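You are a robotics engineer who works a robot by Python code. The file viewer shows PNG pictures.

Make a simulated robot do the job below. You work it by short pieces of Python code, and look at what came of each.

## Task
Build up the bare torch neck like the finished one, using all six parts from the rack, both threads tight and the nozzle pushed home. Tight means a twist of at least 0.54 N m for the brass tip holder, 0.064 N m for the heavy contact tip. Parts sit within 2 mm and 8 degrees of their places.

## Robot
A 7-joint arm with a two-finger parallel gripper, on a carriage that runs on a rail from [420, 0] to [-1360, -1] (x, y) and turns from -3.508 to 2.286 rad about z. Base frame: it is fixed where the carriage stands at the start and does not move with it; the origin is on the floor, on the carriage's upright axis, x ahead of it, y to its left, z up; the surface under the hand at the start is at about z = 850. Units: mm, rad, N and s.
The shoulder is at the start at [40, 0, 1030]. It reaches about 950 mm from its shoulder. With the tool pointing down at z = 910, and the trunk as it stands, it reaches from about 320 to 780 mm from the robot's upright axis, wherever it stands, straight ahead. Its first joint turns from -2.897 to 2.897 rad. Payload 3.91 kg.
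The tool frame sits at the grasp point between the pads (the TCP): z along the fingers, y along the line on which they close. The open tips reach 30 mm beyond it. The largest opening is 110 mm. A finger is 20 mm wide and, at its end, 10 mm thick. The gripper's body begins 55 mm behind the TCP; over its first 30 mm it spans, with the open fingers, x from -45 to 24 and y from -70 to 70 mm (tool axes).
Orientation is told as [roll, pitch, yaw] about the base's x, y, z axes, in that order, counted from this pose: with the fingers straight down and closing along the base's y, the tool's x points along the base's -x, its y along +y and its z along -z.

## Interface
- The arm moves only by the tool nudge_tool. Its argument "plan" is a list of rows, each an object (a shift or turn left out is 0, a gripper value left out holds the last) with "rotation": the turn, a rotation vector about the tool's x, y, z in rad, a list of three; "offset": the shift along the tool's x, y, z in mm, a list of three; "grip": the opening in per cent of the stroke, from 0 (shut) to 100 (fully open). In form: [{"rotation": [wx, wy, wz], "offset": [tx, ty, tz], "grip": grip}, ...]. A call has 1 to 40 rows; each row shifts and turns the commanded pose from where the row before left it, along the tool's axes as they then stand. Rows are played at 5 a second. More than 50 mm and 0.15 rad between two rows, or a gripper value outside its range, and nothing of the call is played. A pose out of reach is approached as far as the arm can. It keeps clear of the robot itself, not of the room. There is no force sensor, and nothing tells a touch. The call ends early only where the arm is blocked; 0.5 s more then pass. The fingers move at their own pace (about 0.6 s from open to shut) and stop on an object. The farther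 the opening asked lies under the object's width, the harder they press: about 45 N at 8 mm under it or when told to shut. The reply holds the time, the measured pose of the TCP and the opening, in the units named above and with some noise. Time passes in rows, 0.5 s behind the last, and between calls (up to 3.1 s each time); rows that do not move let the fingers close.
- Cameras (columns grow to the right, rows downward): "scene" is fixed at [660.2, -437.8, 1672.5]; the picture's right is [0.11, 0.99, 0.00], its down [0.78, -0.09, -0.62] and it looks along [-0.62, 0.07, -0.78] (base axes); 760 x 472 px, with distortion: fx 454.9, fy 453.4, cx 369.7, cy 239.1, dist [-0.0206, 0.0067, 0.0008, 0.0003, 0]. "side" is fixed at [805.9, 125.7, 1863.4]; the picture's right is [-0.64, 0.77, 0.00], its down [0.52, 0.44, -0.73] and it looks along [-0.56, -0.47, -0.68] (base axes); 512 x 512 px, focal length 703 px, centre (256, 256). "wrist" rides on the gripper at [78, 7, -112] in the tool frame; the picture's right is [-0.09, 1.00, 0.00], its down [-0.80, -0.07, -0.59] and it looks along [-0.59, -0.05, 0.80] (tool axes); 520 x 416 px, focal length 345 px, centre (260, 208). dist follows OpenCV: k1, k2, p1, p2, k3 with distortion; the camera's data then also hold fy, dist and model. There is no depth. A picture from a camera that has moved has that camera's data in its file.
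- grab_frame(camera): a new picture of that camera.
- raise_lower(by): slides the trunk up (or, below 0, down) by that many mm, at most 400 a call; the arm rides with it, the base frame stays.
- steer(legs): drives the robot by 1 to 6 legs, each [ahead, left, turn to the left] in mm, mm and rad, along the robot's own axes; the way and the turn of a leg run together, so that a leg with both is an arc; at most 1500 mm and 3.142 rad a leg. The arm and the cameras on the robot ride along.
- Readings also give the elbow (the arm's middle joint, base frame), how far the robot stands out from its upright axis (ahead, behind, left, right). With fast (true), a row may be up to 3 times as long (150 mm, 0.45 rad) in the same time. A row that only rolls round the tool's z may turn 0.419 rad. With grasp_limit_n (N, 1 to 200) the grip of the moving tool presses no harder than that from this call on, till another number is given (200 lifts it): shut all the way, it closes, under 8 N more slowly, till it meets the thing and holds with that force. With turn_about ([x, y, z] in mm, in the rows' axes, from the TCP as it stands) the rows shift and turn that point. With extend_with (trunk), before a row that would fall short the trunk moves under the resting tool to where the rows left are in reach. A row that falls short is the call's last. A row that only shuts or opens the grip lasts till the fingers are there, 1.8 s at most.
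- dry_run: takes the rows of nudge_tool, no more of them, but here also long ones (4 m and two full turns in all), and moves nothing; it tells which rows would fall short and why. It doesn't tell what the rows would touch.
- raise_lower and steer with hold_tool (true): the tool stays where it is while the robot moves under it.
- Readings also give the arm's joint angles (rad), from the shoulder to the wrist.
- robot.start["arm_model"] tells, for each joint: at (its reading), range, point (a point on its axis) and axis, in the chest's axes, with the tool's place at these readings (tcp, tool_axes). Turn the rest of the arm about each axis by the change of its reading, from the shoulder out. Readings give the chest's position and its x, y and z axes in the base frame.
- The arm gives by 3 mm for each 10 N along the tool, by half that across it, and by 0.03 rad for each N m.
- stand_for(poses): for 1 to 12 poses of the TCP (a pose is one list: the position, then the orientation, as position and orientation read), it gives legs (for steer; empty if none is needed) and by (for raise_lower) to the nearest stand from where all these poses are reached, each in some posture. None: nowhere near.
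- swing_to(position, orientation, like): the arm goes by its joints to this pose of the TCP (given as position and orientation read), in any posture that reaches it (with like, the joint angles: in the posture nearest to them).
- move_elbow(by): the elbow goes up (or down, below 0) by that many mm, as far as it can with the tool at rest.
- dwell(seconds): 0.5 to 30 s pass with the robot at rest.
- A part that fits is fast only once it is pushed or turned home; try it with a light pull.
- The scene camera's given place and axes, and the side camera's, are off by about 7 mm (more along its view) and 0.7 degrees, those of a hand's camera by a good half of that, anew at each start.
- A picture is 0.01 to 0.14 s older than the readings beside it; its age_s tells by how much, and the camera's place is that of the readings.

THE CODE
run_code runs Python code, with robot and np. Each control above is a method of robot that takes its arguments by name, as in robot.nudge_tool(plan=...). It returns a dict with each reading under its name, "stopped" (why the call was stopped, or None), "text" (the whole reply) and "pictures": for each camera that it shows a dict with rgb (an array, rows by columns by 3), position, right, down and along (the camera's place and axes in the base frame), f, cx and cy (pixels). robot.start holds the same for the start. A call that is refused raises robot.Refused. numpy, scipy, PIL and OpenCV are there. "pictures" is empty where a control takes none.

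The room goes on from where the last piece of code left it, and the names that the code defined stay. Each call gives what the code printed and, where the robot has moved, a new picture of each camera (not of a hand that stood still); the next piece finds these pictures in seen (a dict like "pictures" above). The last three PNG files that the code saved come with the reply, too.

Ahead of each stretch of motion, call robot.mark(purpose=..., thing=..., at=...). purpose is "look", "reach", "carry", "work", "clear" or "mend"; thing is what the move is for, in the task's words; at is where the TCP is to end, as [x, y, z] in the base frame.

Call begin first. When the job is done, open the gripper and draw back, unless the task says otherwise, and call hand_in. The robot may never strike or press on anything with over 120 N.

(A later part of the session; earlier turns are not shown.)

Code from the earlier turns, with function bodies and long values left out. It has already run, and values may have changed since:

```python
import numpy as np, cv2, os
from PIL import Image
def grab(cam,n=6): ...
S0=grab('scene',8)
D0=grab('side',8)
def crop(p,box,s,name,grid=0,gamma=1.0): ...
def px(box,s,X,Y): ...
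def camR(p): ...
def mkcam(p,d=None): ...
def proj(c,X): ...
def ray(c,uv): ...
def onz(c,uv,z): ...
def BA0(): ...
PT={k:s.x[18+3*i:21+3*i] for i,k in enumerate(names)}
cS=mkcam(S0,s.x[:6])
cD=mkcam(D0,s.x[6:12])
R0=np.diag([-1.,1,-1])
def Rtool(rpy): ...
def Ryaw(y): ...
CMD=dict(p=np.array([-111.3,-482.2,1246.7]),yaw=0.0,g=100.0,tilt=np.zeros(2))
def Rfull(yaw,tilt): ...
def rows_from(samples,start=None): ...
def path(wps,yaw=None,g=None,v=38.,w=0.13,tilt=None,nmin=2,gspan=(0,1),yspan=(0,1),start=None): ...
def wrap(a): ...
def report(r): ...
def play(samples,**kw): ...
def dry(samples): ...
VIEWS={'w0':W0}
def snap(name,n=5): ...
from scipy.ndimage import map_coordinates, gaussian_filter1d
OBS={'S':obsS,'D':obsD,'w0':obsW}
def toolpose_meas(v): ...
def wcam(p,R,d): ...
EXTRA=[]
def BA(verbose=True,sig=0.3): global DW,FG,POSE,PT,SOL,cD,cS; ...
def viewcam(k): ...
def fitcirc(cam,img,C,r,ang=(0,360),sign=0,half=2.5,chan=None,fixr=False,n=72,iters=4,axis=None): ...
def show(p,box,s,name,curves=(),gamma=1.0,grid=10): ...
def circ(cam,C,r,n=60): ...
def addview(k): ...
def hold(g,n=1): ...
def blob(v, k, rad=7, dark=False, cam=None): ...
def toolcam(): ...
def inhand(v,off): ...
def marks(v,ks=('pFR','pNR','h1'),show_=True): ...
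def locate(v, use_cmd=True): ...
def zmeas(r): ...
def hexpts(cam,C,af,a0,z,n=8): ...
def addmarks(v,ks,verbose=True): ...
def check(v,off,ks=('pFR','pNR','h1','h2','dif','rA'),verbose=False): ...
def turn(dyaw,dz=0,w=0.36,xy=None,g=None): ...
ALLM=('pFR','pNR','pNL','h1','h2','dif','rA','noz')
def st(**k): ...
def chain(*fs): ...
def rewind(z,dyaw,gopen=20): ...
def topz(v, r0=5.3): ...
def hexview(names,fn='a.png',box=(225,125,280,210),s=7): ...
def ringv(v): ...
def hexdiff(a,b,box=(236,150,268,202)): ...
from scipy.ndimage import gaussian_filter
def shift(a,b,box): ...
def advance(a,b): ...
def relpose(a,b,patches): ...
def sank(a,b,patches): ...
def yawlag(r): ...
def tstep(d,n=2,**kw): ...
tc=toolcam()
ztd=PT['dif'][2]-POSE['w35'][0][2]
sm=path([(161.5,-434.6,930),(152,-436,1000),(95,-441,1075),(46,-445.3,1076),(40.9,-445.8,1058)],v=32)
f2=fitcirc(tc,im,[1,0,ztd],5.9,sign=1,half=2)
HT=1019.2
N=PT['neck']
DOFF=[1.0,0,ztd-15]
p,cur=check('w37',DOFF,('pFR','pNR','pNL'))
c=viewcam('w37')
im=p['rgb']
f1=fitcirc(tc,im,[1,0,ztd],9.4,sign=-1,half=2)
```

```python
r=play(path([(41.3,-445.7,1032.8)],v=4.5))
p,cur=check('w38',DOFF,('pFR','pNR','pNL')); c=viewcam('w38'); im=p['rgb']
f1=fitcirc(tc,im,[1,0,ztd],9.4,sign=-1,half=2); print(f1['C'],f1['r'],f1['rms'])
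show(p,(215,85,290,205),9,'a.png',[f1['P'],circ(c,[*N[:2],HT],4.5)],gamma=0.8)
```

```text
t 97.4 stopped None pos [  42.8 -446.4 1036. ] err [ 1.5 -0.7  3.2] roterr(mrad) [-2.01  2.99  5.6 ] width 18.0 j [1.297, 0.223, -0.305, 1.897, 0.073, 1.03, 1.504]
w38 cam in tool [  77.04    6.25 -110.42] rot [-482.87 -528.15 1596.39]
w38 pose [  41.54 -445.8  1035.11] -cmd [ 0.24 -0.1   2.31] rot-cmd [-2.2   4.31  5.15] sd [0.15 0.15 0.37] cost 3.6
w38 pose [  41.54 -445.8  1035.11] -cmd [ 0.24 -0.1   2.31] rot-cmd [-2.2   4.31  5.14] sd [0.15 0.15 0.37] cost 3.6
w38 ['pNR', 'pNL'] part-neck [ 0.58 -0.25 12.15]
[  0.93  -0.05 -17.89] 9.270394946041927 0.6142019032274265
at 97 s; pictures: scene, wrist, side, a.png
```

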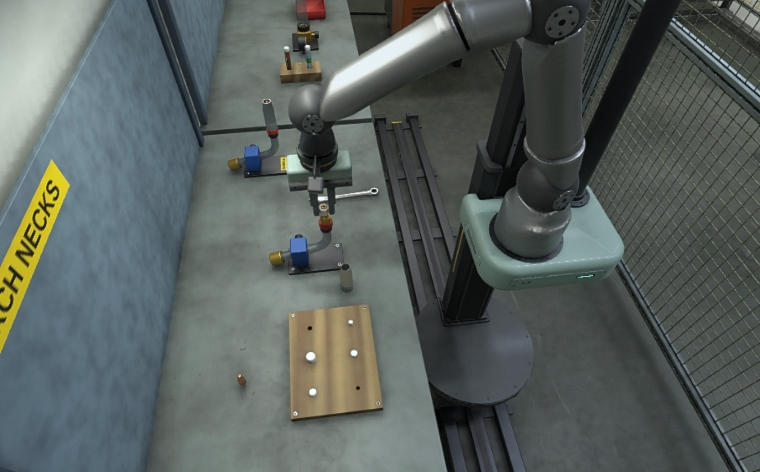

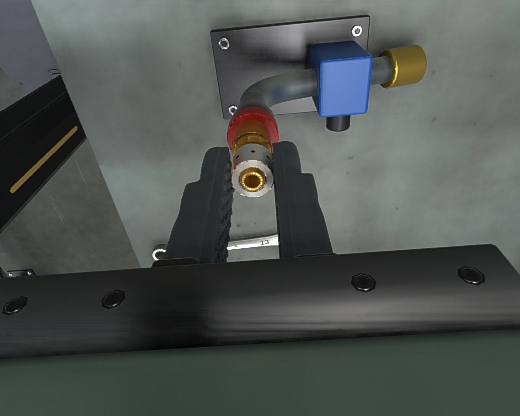

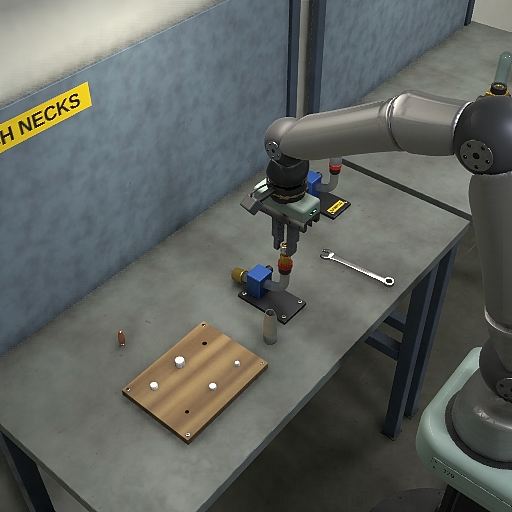

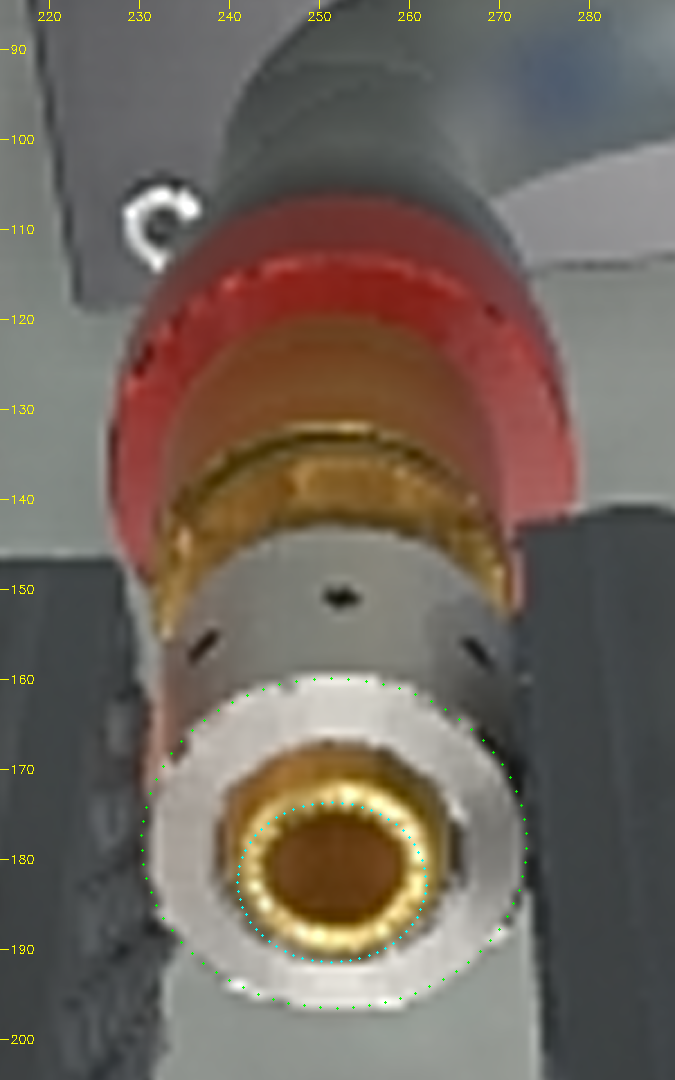

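```python
print([onz(cS,uv,851) for uv in [(148,465),(176,300),(203,146)]])
rays=[]
for v in ('w27','w29','w30','w31','w33_1','w38'):
    if v not in POSE or v not in OBS:
        VIEWS[v]['free']=False; addview(v); addmarks(v,ALLM,False); locate(v); addmarks(v,ALLM,False)
    locate(v); c=viewcam(v)
    f=fitcirc(c,VIEWS[v]['rgb'],[*N[:2],1018.5],3.45,sign=1,chan=(0,1,0),half=3); print(v,list(OBS[v]),f['C']-N,round(f['r'],2),round(f['rms'],2))
    rays.append((c['t'],ray(c,f['uv'])))
A=sum(np.eye(3)-np.outer(d,d) for t,d in rays); b=sum((np.eye(3)-np.outer(d,d))@t for t,d in rays)
HTOP=np.linalg.solve(A,b); print(HTOP,N)
```

```text
[array([ 428.47, -770.49,  851.  ]), array([ 111.1 , -768.46,  851.  ]), array([-386.03, -765.02,  851.  ])]
w27 pose [  40.04 -445.2  1024.54] -cmd [ 0.14  0.8  -0.06] rot-cmd [ 0.2   0.46 -6.1 ] sd [0.15 0.17 0.34] cost 2.7
w27 pose [  40.04 -445.2  1024.53] -cmd [ 0.14  0.8  -0.07] rot-cmd [ 0.19  0.46 -6.09] sd [0.15 0.17 0.34] cost 2.7
w27 ['pNR', 'dif'] [ 0.51 -0.48 28.42] 3.67 0.51
w29 pose [  40.11 -445.32 1024.71] -cmd [0.21 0.68 0.11] rot-cmd [-0.1   1.01 20.44] sd [0.15 0.16 0.27] cost 5.8
w29 pose [  40.12 -445.32 1024.71] -cmd [0.22 0.68 0.11] rot-cmd [-0.1   1.01 20.44] sd [0.15 0.16 0.27] cost 5.8
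w29 ['pFR', 'dif'] [ 0.3  -0.55 28.42] 3.68 0.64
w30 pose [  40.09 -445.54 1024.82] -cmd [0.19 0.46 0.22] rot-cmd [ 2.11  0.4  16.28] sd [0.14 0.16 0.27] cost 3.5
w30 pose [  40.09 -445.54 1024.82] -cmd [0.19 0.46 0.22] rot-cmd [ 2.11  0.4  16.28] sd [0.14 0.16 0.27] cost 3.5
w30 ['pFR', 'pNR', 'dif'] [ 0.82  0.66 28.42] 3.73 0.78
w31 pose [  40.29 -445.64 1023.06] -cmd [0.39 0.36 0.86] rot-cmd [-2.59  0.35 -0.35] sd [0.14 0.14 0.35] cost 9.6
w31 ['pNR', 'pNL'] [ 0.42 -0.14 28.42] 3.62 0.35
w33_1 pose [  39.91 -445.52 1022.78] -cmd [0.01 0.48 8.78] rot-cmd [-5.89 -3.5  28.72] sd [0.18 0.19 0.62] cost 6.7
w33_1 pose [  39.92 -445.51 1022.78] -cmd [0.02 0.49 8.78] rot-cmd [-5.89 -3.5  28.72] sd [0.18 0.19 0.62] cost 6.7
w33_1 ['pNR'] [ 0.22 -0.15 28.42] 3.59 0.44
w38 pose [  41.54 -445.8  1035.11] -cmd [ 0.24 -0.1   2.31] rot-cmd [-2.2   4.31  5.14] sd [0.15 0.15 0.37] cost 3.6
w38 ['pNR', 'pNL'] [ 0.47 -0.2  28.42] 3.52 0.3
[  40.39 -445.89 1018.78] [  39.83 -445.63  990.08]
at 97 s; pictures: none, as the robot has not moved
```

```python
robot.mark(purpose='clear',thing='white gas diffuser',at=[41,-445.7,1060])
r=play([st(p=[41.1,-445.7,1035],g=27),st(p=[41.1,-445.7,1035.2],g=27)])
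robot.mark(purpose='reach',thing='heavy contact tip',at=[306.4,-621,892])
sm=path([(43,-447,1060),(110,-492,1068),(270,-597,990),(306.4,-621,932)],yaw=0.6,g=22,v=30,w=0.36,yspan=(0.07,0.93),gspan=(0.3,0.9))
print(len(sm))
try: r=play(sm)
except robot.Refused as e: print('refused',e)
p=snap('w39'); p['free']=False; c=addview('w39')
show(p,(200,80,310,190),9,'a.png',[circ(c,PT['tip'],3)],gamma=0.8)
```

```text
t 98.4 stopped None pos [  41.2 -446.1 1035.7] err [ 0.1 -0.4  0.5] roterr(mrad) [-2.01  2.99  5.6 ] width 30.0 j [1.299, 0.222, -0.305, 1.901, 0.073, 1.028, 1.503]
15
refused row 3 steps farther than a row can; nothing moved
w39 cam in tool [  78.74    5.36 -110.73] rot [-479.95 -528.09 1597.54]
at 98 s; pictures: scene, wrist, side, a.png
```

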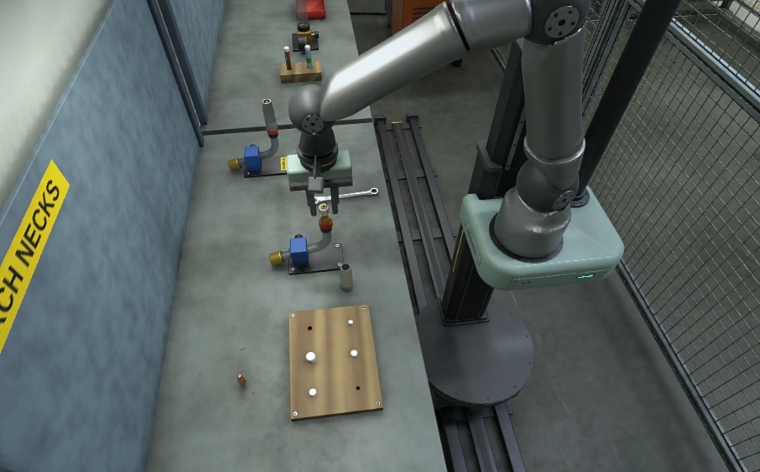

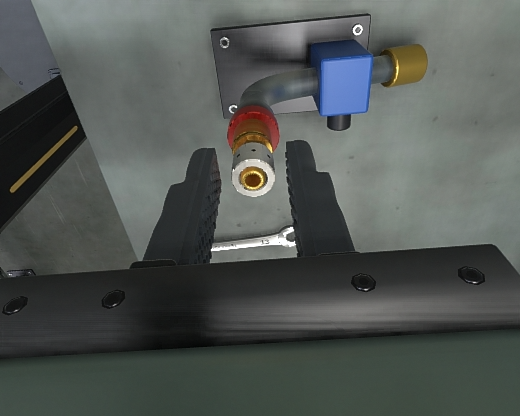

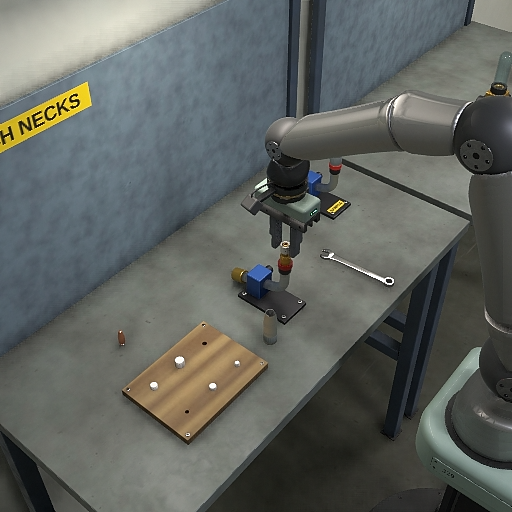

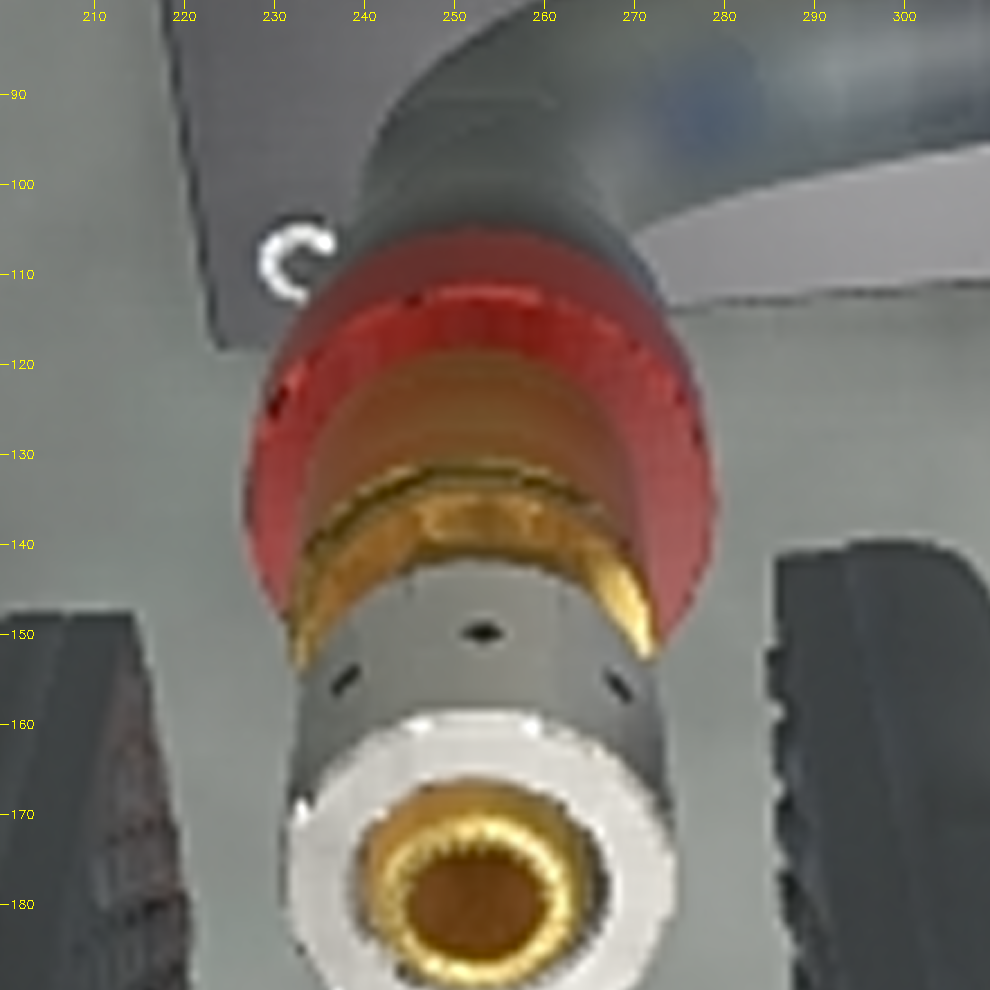

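```python
VIEWS['w38b']=VIEWS.pop('w39'); POSE.pop('w39'); OBS.pop('w39')
robot.mark(purpose='reach',thing='heavy contact tip',at=[306.4,-621,892])
sm=path([(42,-446.5,1060),(110,-492,1070),(270,-597,990),(306.4,-621,932)],yaw=-1.25,g=22,v=32,w=0.145,yspan=(0.03,0.98),gspan=(0.3,0.9))
print(len(sm),[np.round(s_['p'],0) for s_ in sm[:5]])
r=play(sm)
p=snap('w39'); p['free']=False; c=addview('w39')
show(p,(200,80,310,190),9,'a.png',[circ(c,PT['tip'],3)],gamma=0.8)
```

```text
16 [array([  41., -446., 1044.]), array([  46., -449., 1063.]), array([  69., -464., 1068.]), array([  91., -480., 1069.]), array([ 114., -495., 1070.])]
t 101.9 stopped None pos [ 308.1 -619.3  931.9] err [ 1.7  1.7 -0.1] roterr(mrad) [2.21 2.85 5.  ] width 24.6 j [1.216, 0.929, 0.113, 1.005, -0.098, 1.216, 0.133]
w39 cam in tool [  78.16    6.54 -111.28] rot [-481.07 -525.12 1597.58]
at 102 s; pictures: scene, wrist, side, a.png
```

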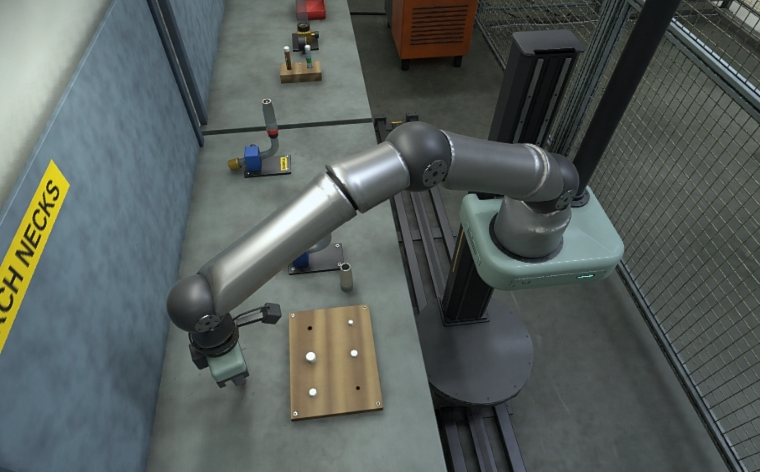

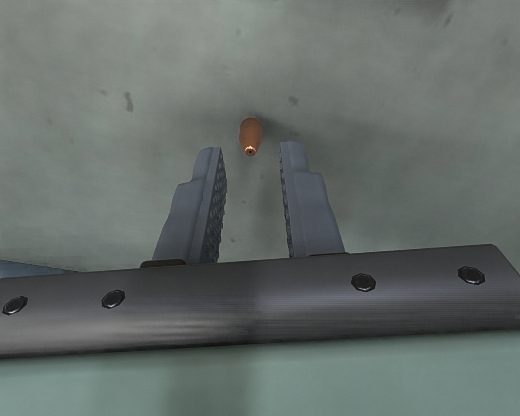

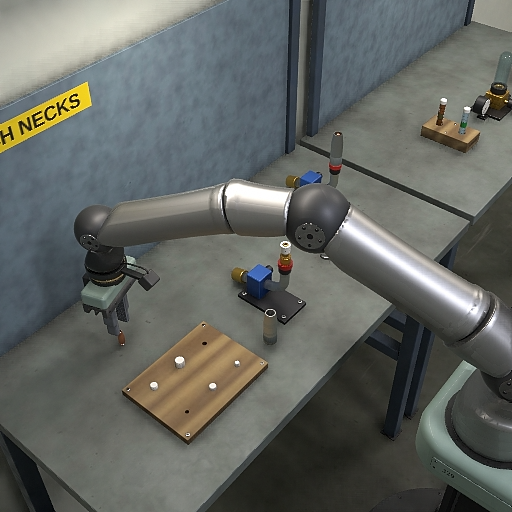

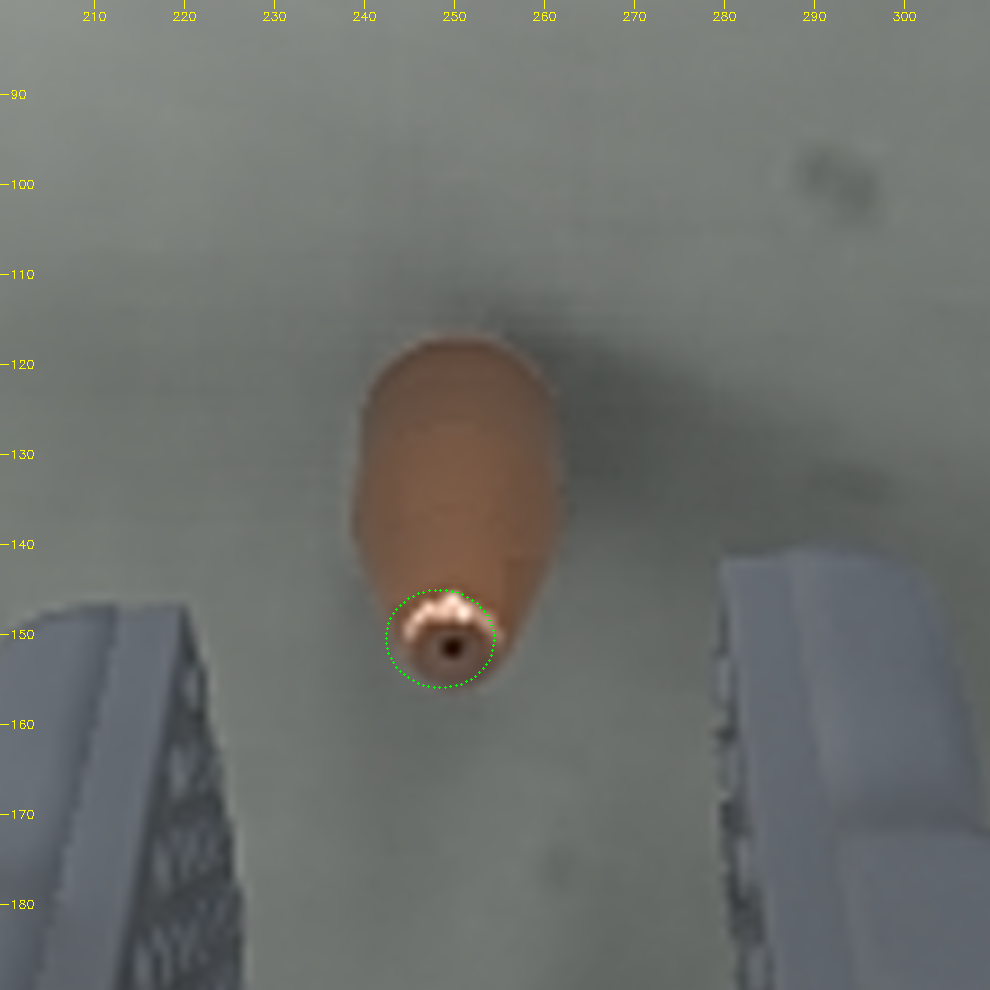

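```python
def spot(v,uv,rad=2.2,dark=True):
    I=VIEWS[v]['rgb'].mean(2); uv=np.array(uv,float)
    for i in range(4):
        yy,xx=np.mgrid[-rad:rad+.01:0.2,-rad:rad+.01:0.2]; m=xx**2+yy**2<=rad**2
        a=map_coordinates(I,[yy+uv[1],xx+uv[0]],order=3); w=(np.percentile(a[m],45)-a if dark else a-np.percentile(a[m],55)).clip(0)*m
        uv=uv+[(w*xx).sum()/w.sum(),(w*yy).sum()/w.sum()]
    return uv
OBS['w39']['tip']=spot('w39',(249.8,151.4)); print(OBS['w39'])
ims=[]
for v in ('w20','w26'):
    uv=proj(viewcam(v),PT['tip']); print(v,uv); ims.append(show(VIEWS[v],(490,215,520,260),14,None,[uv],grid=5))
Image.fromarray(np.hstack(ims)).save('a.png')
```

```text
{'tip': array([249.84, 151.45])}
w20 [522.99 250.81]
w26 [526.34 253.06]
at 102 s; pictures: a.png
```

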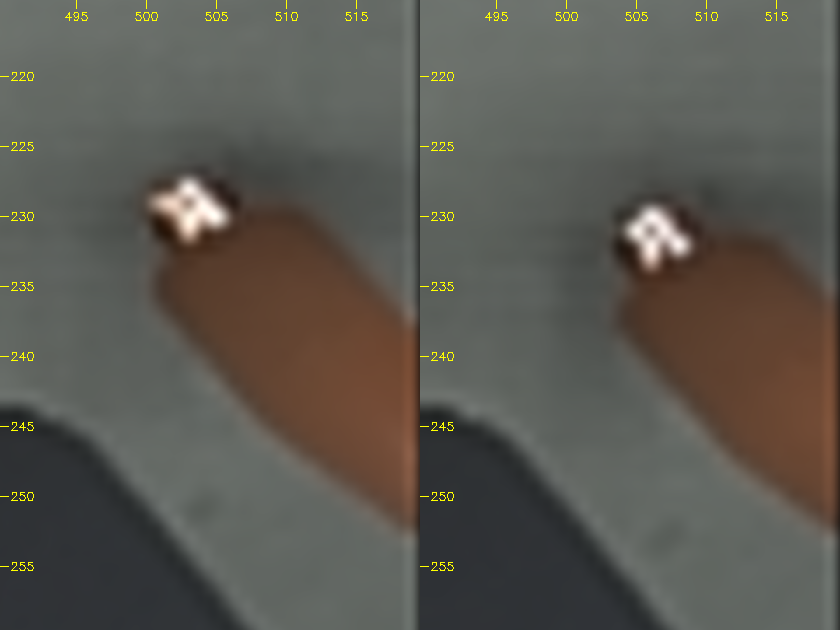

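```python
for v in ('w29','w33_1','w27','w37'): OBS.pop(v,None)
BA(False); tc=toolcam(); T=PT['tip']; N=PT['neck']; print(T,N,POSE['w39'][0]-CMD['p'])
c=viewcam('w39'); im=VIEWS['w39']['rgb']; a0=np.degrees(-1.25)+180
for z in (856,858,860):
    f=fitcirc(c,im,[*T[:2],z],5.9,ang=(a0-80,a0+80),sign=-1,chan=(1,-1,0),half=3); print(z,f['C']-T,f['r'],f['rms'])
a=show(VIEWS['w39'],(230,110,270,162),12,None,[circ(c,[*T[:2],858],5.9),circ(c,[*T[:2],873],5.9),circ(c,T,2.8)])
c2=viewcam('w20'); b=show(VIEWS['w20'],(485,213,520,265),12,None,[circ(c2,[*T[:2],858],5.9),circ(c2,[*T[:2],850.7],2.7),circ(c2,[*T[:2],873],5.9)],grid=5)
Image.fromarray(np.hstack([a,b])).save('a.png')
```

```text
cost 138.2 n 617 DW [-1.03  2.4   1.81  4.15  6.51  6.01] sd [0.22 0.16 0.48 0.86 0.78 0.79] fg [-0.36  0.93 -0.04]
[ 306.98 -620.76  886.39] [  39.93 -445.64  989.91] [ 1.45  1.93 -0.54]
856 [ -0.03  -0.07 -30.39] 6.189377939924196 0.10699062045584945
858 [ -0.2    0.79 -28.39] 6.106294494993142 0.10697509936952633
860 [ -0.36   1.63 -26.39] 6.02905389098284 0.10464495425737756
at 102 s; pictures: a.png
```

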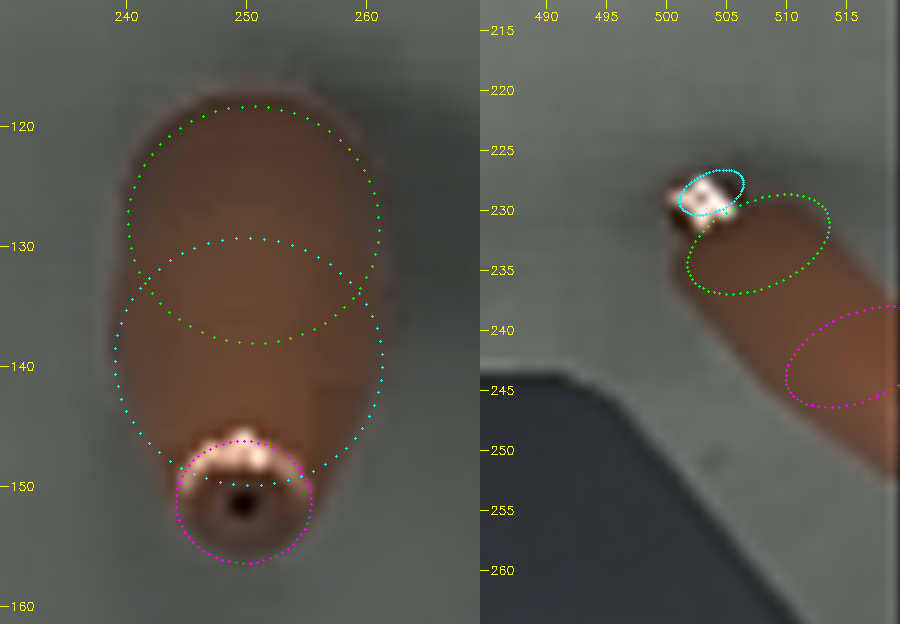

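```python
r=play(path([(306.4,-621.6,910),(306.5,-621.4,891.5)],v=12,g=19))
p=snap('w40'); p['free']=False; c=addview('w40'); im=p['rgb']
uv=proj(c,T); print(uv)
I=im.mean(2); x0,y0=int(uv[0])-4,int(uv[1])-4; sub=I[y0:y0+9,x0:x0+9]; j=np.unravel_index(sub.argmin(),sub.shape)
u=spot('w40',(x0+j[1],y0+j[0])); print(u); OBS['w40']['tip']=u
zt2=T[2]-POSE['w40'][0][2]; print('top in hand',onz(tc,u,zt2))
f=fitcirc(tc,im,[0,0,zt2-30.3],6.15,ang=(100,260),sign=-1,chan=(1,-1,0),half=3); print('foot',f['C'],f['r'],f['rms'])
show(p,(215,130,290,210),10,'a.png',[f['P'],u],gamma=0.8)
```

```text
t 103.6 stopped None pos [ 307.8 -619.8  892.8] err [1.3 1.6 1.3] roterr(mrad) [4.11 3.48 4.  ] width 22.3 j [1.213, 0.969, 0.105, 1.04, -0.096, 1.143, 0.134]
w40 cam in tool [  78.7     7.73 -111.12] rot [-482.08 -526.86 1598.07]
[247.92 194.48]
[247.63 196.69]
top in hand [ 2.02 -1.68 -6.05]
foot [  2.17  -1.66 -36.35] 6.344474060519702 0.1314223876905411
at 104 s; pictures: scene, wrist, side, a.png
```

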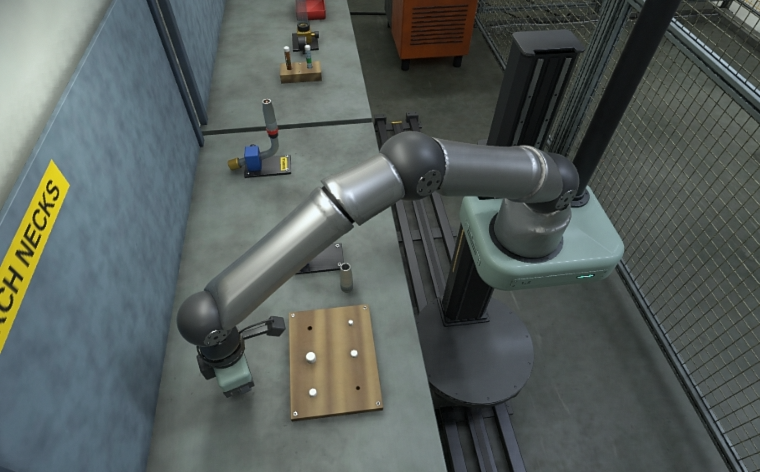

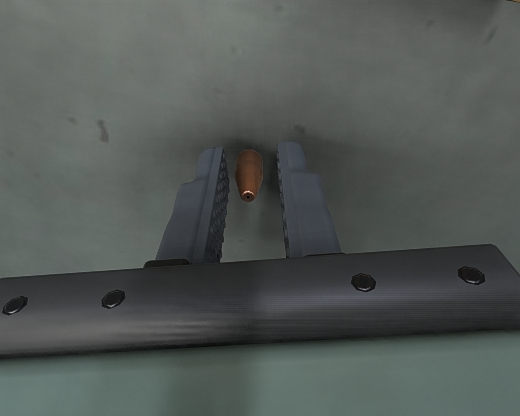

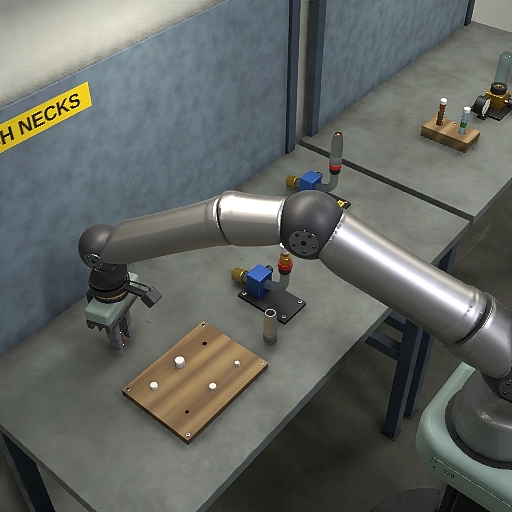

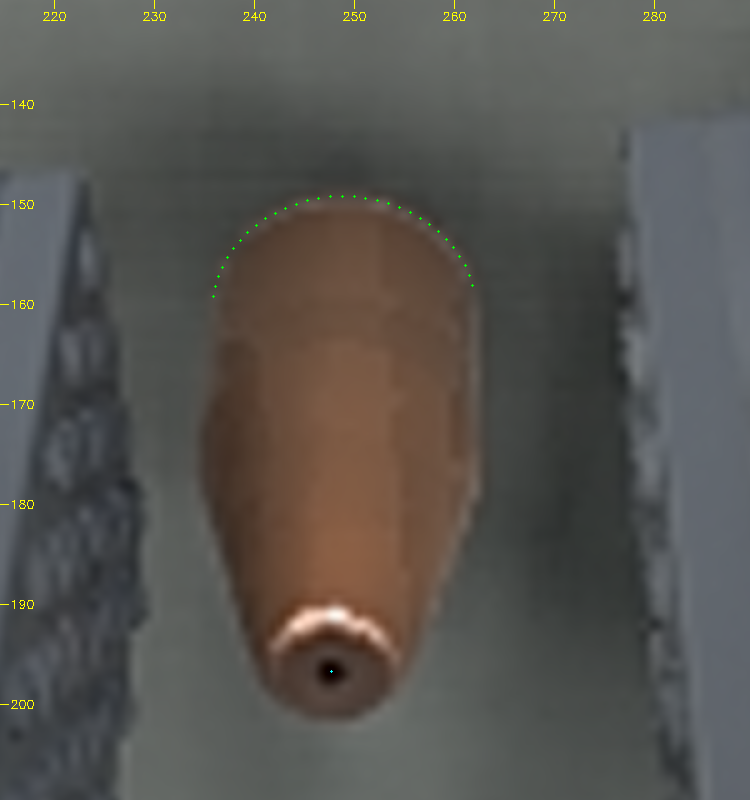

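```python
def blobc(img,uv,rad):
    I=gaussian_filter(img.mean(2),0.8); uv=np.array(uv,float)
    for i in range(6):
        yy,xx=np.mgrid[-rad:rad+.01:0.5,-rad:rad+.01:0.5]; rr=np.hypot(xx,yy); a=map_coordinates(I,[yy+uv[1],xx+uv[0]],order=1)
        ring=(rr>rad*0.8)&(rr<=rad); co=np.linalg.lstsq(np.c_[xx[ring],yy[ring],np.ones(ring.sum())],a[ring],rcond=None)[0]
        d=(co[0]*xx+co[1]*yy+co[2]-a)*(rr<=rad); w=(d-0.3*d.max()).clip(0)
        uv=uv+[(w*xx).sum()/w.sum(),(w*yy).sum()/w.sum()]
    return uv
ZT=850.4; c39=viewcam('w39'); c40=viewcam('w40'); a_=[];b_=[]
for i,(uv,rad) in enumerate([((129,101),15),((293,100),9),((103,92),7),((447,20),11),((238,33),7)]):
    k='sp%d'%i; u1=blobc(VIEWS['w39']['rgb'],uv,rad); X=onz(c39,u1,ZT); u2=blobc(VIEWS['w40']['rgb'],proj(c40,X),rad*1.18)
    print(k,X,u1,u2,u2-proj(c40,X)); a_.append(u1); b_.append(u2)
    PT[k]=X; OBS['w39'][k]=u1; OBS['w40'][k]=u2
print(proj(cS,PT['sp0']),blobc(S0['rgb'],proj(cS,PT['sp0']),5),proj(cD,PT['sp0']),blobc(D0['rgb'],proj(cD,PT['sp0']),5))
print(proj(cS,PT['sp1']),blobc(S0['rgb'],proj(cS,PT['sp1']),4),proj(cD,PT['sp1']),blobc(D0['rgb'],proj(cD,PT['sp1']),4))
Image.fromarray(np.vstack([show(VIEWS['w39'],(0,0,520,160),2,None,[np.array(a_)],grid=0),show(VIEWS['w40'],(0,0,520,160),2,None,[np.array(b_)],grid=0)])).save('a.png')
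```

```text
sp0 [ 237.61 -624.47  850.4 ] [128.46 101.93] [102.77 131.12] [-0.23  1.3 ]
sp1 [ 326.92 -602.03  850.4 ] [292.99 100.05] [299.78 129.14] [-0.03  1.8 ]
sp2 [ 223.93 -622.08  850.4 ] [103.03  92.03] [ 71.97 120.07] [0.02 1.51]
sp3 [ 389.58 -546.25  850.4 ] [447.49  20.27] [490.51  35.48] [-0.27  2.02]
sp4 [ 290.06 -575.36  850.4 ] [237.84  31.63] [232.9   49.33] [-0.19  1.78]
[243.34 348.46] [242.52 348.77] [147.92 321.71] [147.42 321.39]
[253.6  392.56] [252.84 393.23] [121.37 355.14] [120.64 355.09]
at 104 s; pictures: a.png
```

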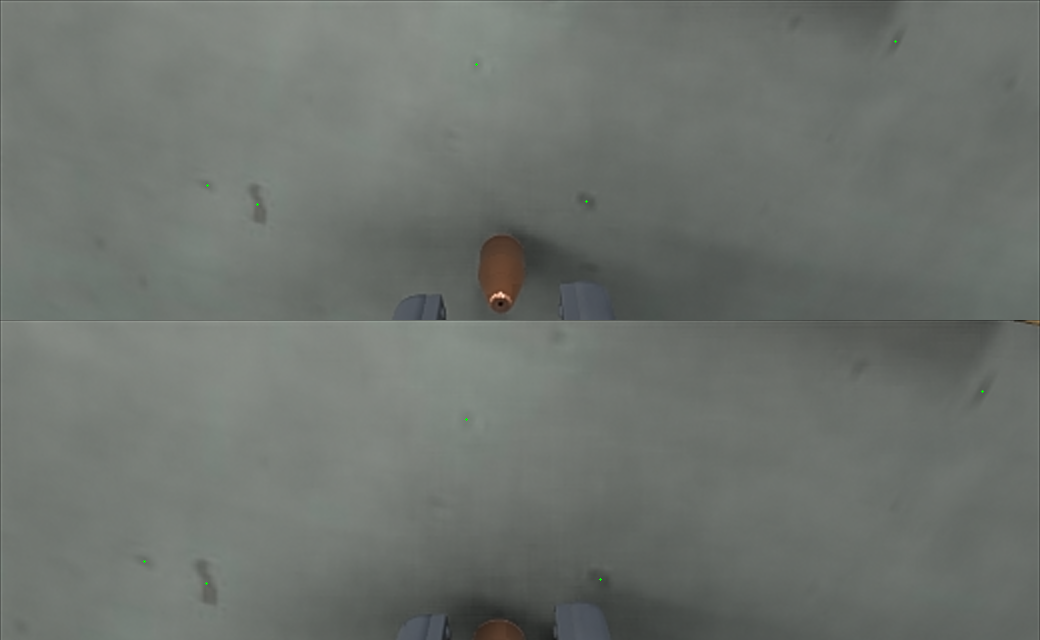

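```python
for k,rad in (('sp0',5),('sp1',4)):
    OBS['S'][k]=blobc(S0['rgb'],proj(cS,PT[k]),rad); OBS['D'][k]=blobc(D0['rgb'],proj(cD,PT[k]),rad)
for v in ('w20','w26'):
    u0=proj(viewcam(v),PT['sp0']); u=blobc(VIEWS[v]['rgb'],u0,9); print(v,u0,u); OBS[v]['sp0']=u
tipS=OBS['S'].pop('tip'); tipD=OBS['D'].pop('tip')
EXTRA[:]=[lambda X,cams:[(X('sp%d'%i)[2]-X('sp0')[2])/0.1 for i in range(1,5)],
          lambda X,cams:(X('sp0')[2]-(X('slv')[2]-15))/0.7,
          lambda X,cams:np.r_[proj(cams['S'],X('tip'))-tipS,proj(cams['D'],X('tip'))-tipD]/0.6]
BA(False); tc=toolcam(); T=PT['tip']; N=PT['neck']
print('tip',T,'table',PT['sp0'],'neck',N,'slv',PT['slv'])
for v in ('w39','w40'): print(v,POSE[v][0],POSE[v][0]-VIEWS[v]['cmd']['p'])
print('in hand',R0@POSE['w40'][1].T@(T-POSE['w40'][0]))
c2=viewcam('w20'); b=show(VIEWS['w20'],(485,213,520,265),12,'a.png',[circ(c2,[*T[:2],857.5],6),circ(c2,[*T[:2],PT['sp0'][2]],2.7),circ(c2,[*T[:2],873],6)],grid=5)
```

```text
w20 [439.12 233.01] [437.54 233.73]
w26 [441.28 235.18] [439.96 236.02]
cost 143.9 n 653 DW [-1.13  2.36  1.92  4.33  6.76  5.63] sd [0.21 0.15 0.48 0.83 0.76 0.76] fg [-0.37  0.88 -0.04]
tip [ 306.99 -621.44  887.13] table [ 237.15 -626.04  849.24] neck [  39.99 -445.62  989.82] slv [ 410.39 -465.01  864.63]
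w39 [ 307.89 -619.85  932.01] [1.49 1.15 0.01]
w40 [ 308.05 -619.58  892.35] [1.55 1.82 0.85]
in hand [ 1.45 -1.59 -5.22]
at 104 s; pictures: a.png
```

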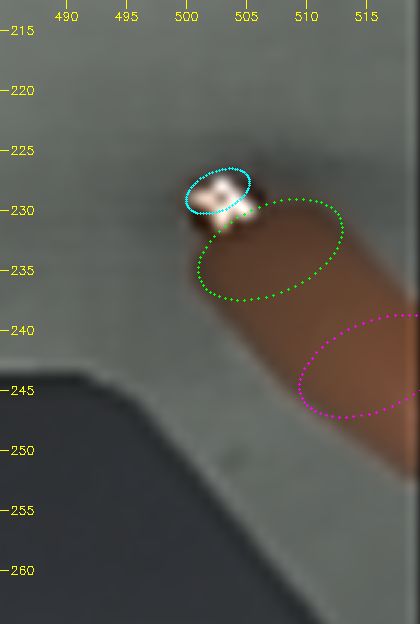

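```python
r=play(path([(305.5,-623.2,889.3)],nmin=3,g=15))
p=snap('w41'); p['free']=False; c=addview('w41'); im=p['rgb']
def spk(v):
    for k,rad in (('sp0',17),('sp2',8),('sp4',8),('sp3',12)):
        u0=proj(viewcam(v),PT[k]); OBS[v][k]=blobc(VIEWS[v]['rgb'],u0,rad)
def tiphole(img,uv,h=5):
    I=img.mean(2); x0,y0=int(round(uv[0]))-h,int(round(uv[1]))-h; sub=I[y0:y0+2*h+1,x0:x0+2*h+1]; j=np.unravel_index(sub.argmin(),sub.shape)
    VIEWS['_']={'rgb':img}; return spot('_',(x0+j[1],y0+j[0]))
spk('w41'); OBS['w41']['tip']=tiphole(im,proj(c,T),3); locate('w41')
print('in hand',R0@POSE['w41'][1].T@(T-POSE['w41'][0]))
show(p,(215,130,290,210),10,'a.png',[OBS['w41']['tip']],gamma=0.8)
```

```text
t 104.7 stopped None pos [ 306.4 -621.7  890.4] err [0.9 1.5 1.1] roterr(mrad) [4.11 3.48 4.  ] width 16.7 j [1.215, 0.977, 0.105, 1.033, -0.096, 1.141, 0.131]
w41 cam in tool [  79.4     5.65 -109.82] rot [-481.13 -527.18 1598.9 ]
w41 pose [ 306.23 -621.78  889.46] -cmd [0.73 1.42 0.16] rot-cmd [4.   3.03 3.66] sd [0.04 0.04 0.07] cost 11.6
in hand [-0.06  0.83 -2.34]
at 105 s; pictures: scene, wrist, side, a.png
```

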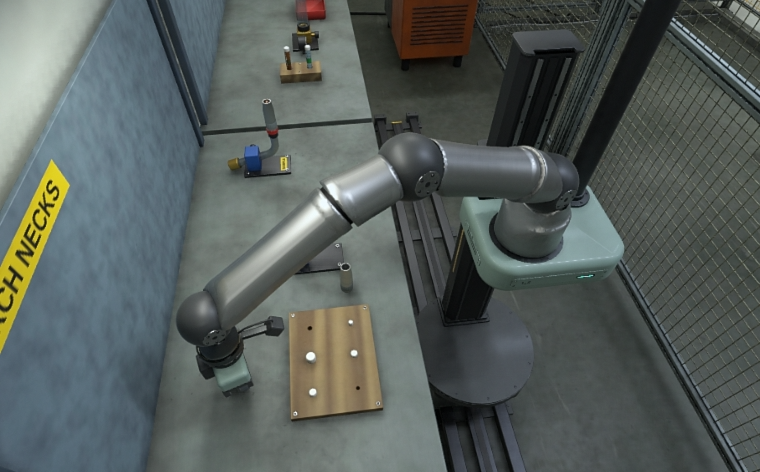

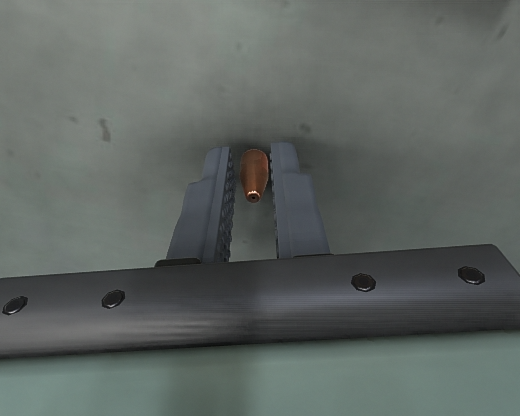

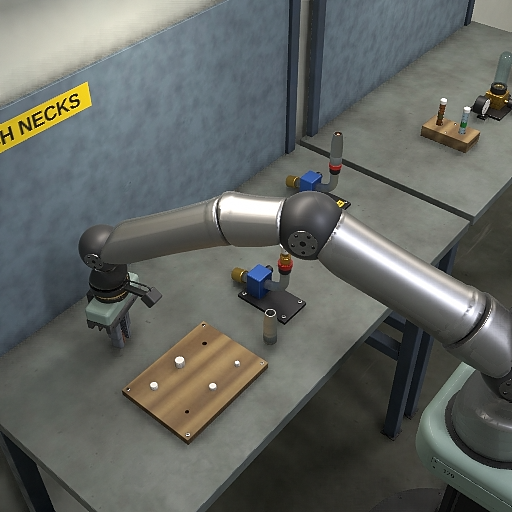

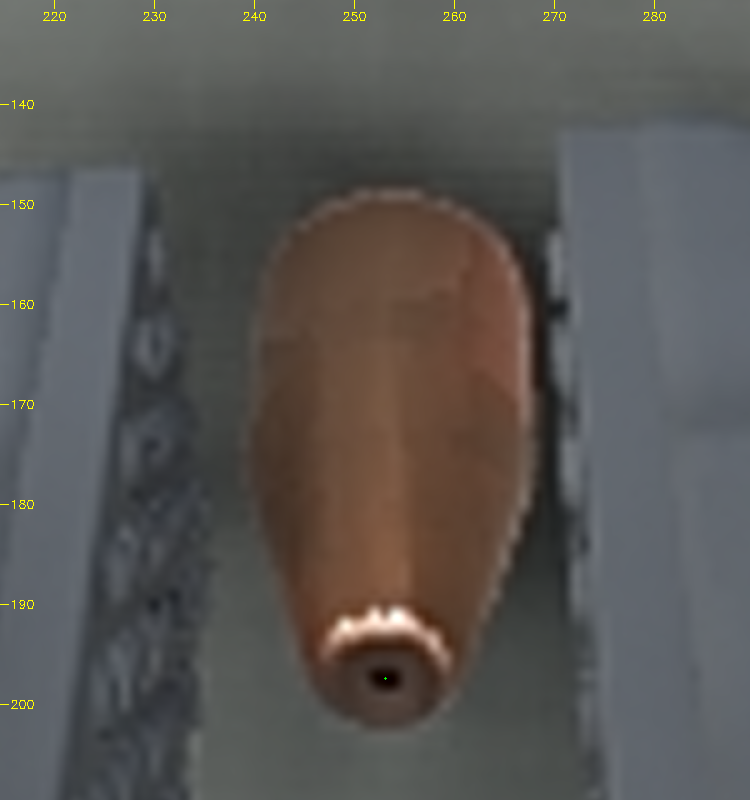

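```python
r=play([st(p=[305.95,-623.05,889.3]),st(p=[305.95,-623.05,889.3]),st(p=[305.95,-623.05,889.3],g=0)],grasp_limit_n=22)
p=snap('w42'); p['free']=False; c=addview('w42'); im=p['rgb']
spk('w42'); locate('w42')
ztt=T[2]-POSE['w42'][0][2]
def tipinhand(im,ztt):
    u=tiphole(im,proj(tc,np.array([0,0.1,ztt])),4); top=onz(tc,u,ztt)
    f=fitcirc(tc,im,[0,0,ztt-30.3],6.25,ang=(115,245),sign=-1,chan=(1,-1,0),half=3,fixr=True)
    print('top',top,'foot',f['C'],round(f['rms'],2)); return u,f
print('before closing'); tipinhand(VIEWS['w41']['rgb'],T[2]-POSE['w41'][0][2])
u,f=tipinhand(im,ztt)
show(p,(215,130,290,210),10,'a.png',[f['P'],u],gamma=0.8)
```

```text
t 105.9 stopped None pos [ 306.4 -621.7  890.3] err [0.45 1.35 1.  ] roterr(mrad) [4.11 3.48 4.  ] width 11.5 j [1.215, 0.977, 0.103, 1.033, -0.096, 1.141, 0.131]
w42 cam in tool [  79.4     5.65 -109.82] rot [-481.01 -527.41 1598.82]
w42 pose [ 306.28 -621.79  889.4 ] -cmd [0.33 1.26 0.1 ] rot-cmd [4.03 2.98 3.71] sd [0.05 0.05 0.07] cost 9.3
before closing
top [ 0.01  0.77 -2.34] foot [  0.13   0.87 -32.64] 0.12
top [-0.04 -0.02 -2.28] foot [  0.15   0.07 -32.58] 0.13
at 106 s; pictures: scene, wrist, side, a.png
```

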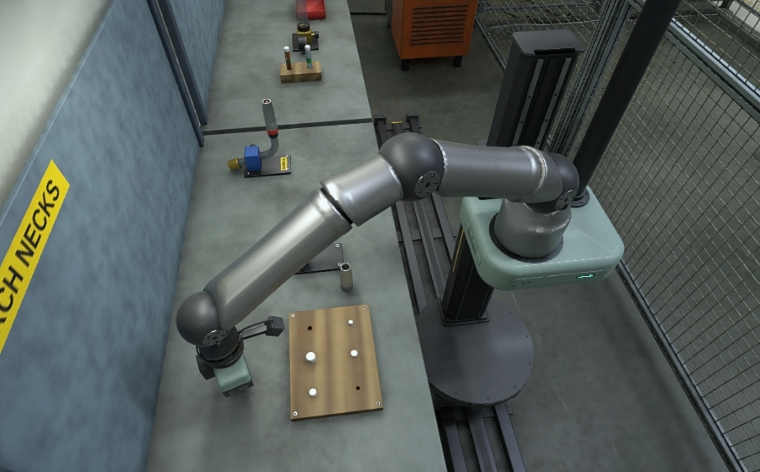

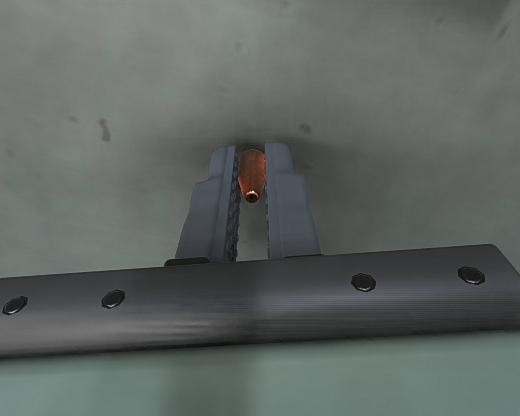

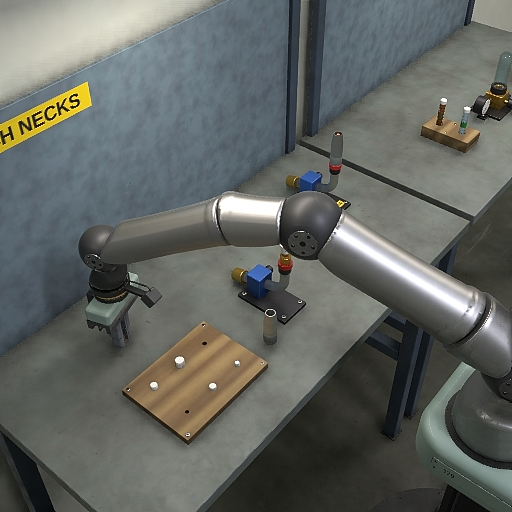

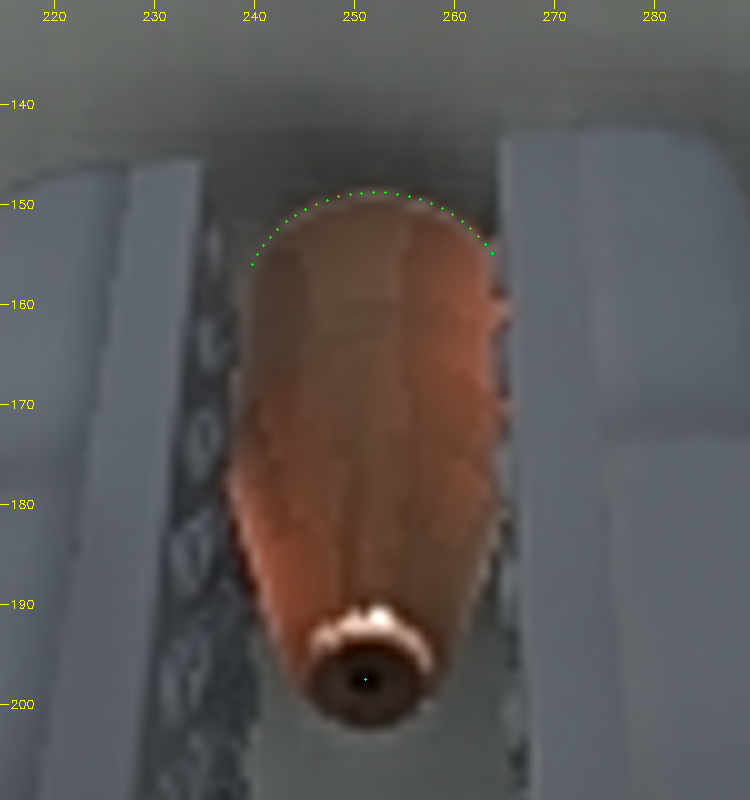

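```python
robot.mark(purpose='carry',thing='heavy contact tip',at=[40.1,-445.8,1055])
sm=path([(303,-620,930),(200,-552,1040),(75,-469,1088),(42,-447.2,1080),(40.4,-446.2,1063.5)],v=32,yaw=1.1,w=0.145,yspan=(0.02,0.96))
print(len(sm)); r=play(sm)
TOFF=[0.1,0.05,-40.0]
p,cur=check('w43',TOFF,('pFR','h1','h2','rA'),True); c=viewcam('w43'); im=p['rgb']
u,f=tipinhand(im,ztt)
HT=1018.2
show(p,(215,100,290,210),9,'a.png',[f['P'],circ(c,[*N[:2],HT],4.5),circ(c,[*N[:2],1016.9],9.4)],gamma=0.8)
```

```text
20
t 110.4 stopped None pos [  42.  -444.8 1063.6] err [1.6 1.4 0.1] roterr(mrad) [ 1.33 -1.8   1.  ] width 11.5 j [2.077, 0.216, 0.583, 1.85, -0.131, 1.114, -2.546]
w43 cam in tool [  78.17    7.19 -111.76] rot [-480.7  -525.17 1596.54]
w43 pose [  41.24 -445.54 1062.77] -cmd [ 0.84  0.66 -0.73] rot-cmd [ 1.08 -0.9   0.83] sd [0.16 0.17 0.23] cost 2.8
  pFR [-0.06 -0.01] 3.87 0.17 ok
  h1 [0.03 0.02] 4.39 0.09 ok
  h2 [-0.   -0.07] 3.27 0.1 ok
  rA [0.09 0.07] 1.77 0.08 ok
w43 pose [  41.24 -445.54 1062.76] -cmd [ 0.84  0.66 -0.74] rot-cmd [ 1.08 -0.9   0.83] sd [0.16 0.17 0.23] cost 2.8
w43 ['pFR', 'h1', 'h2', 'rA'] part-neck [ 1.29  0.23 32.94]
top [-0.08 -0.01 -2.28] foot [  0.75   0.15 -32.58] 0.64
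at 110 s; pictures: scene, wrist, side, a.png
```

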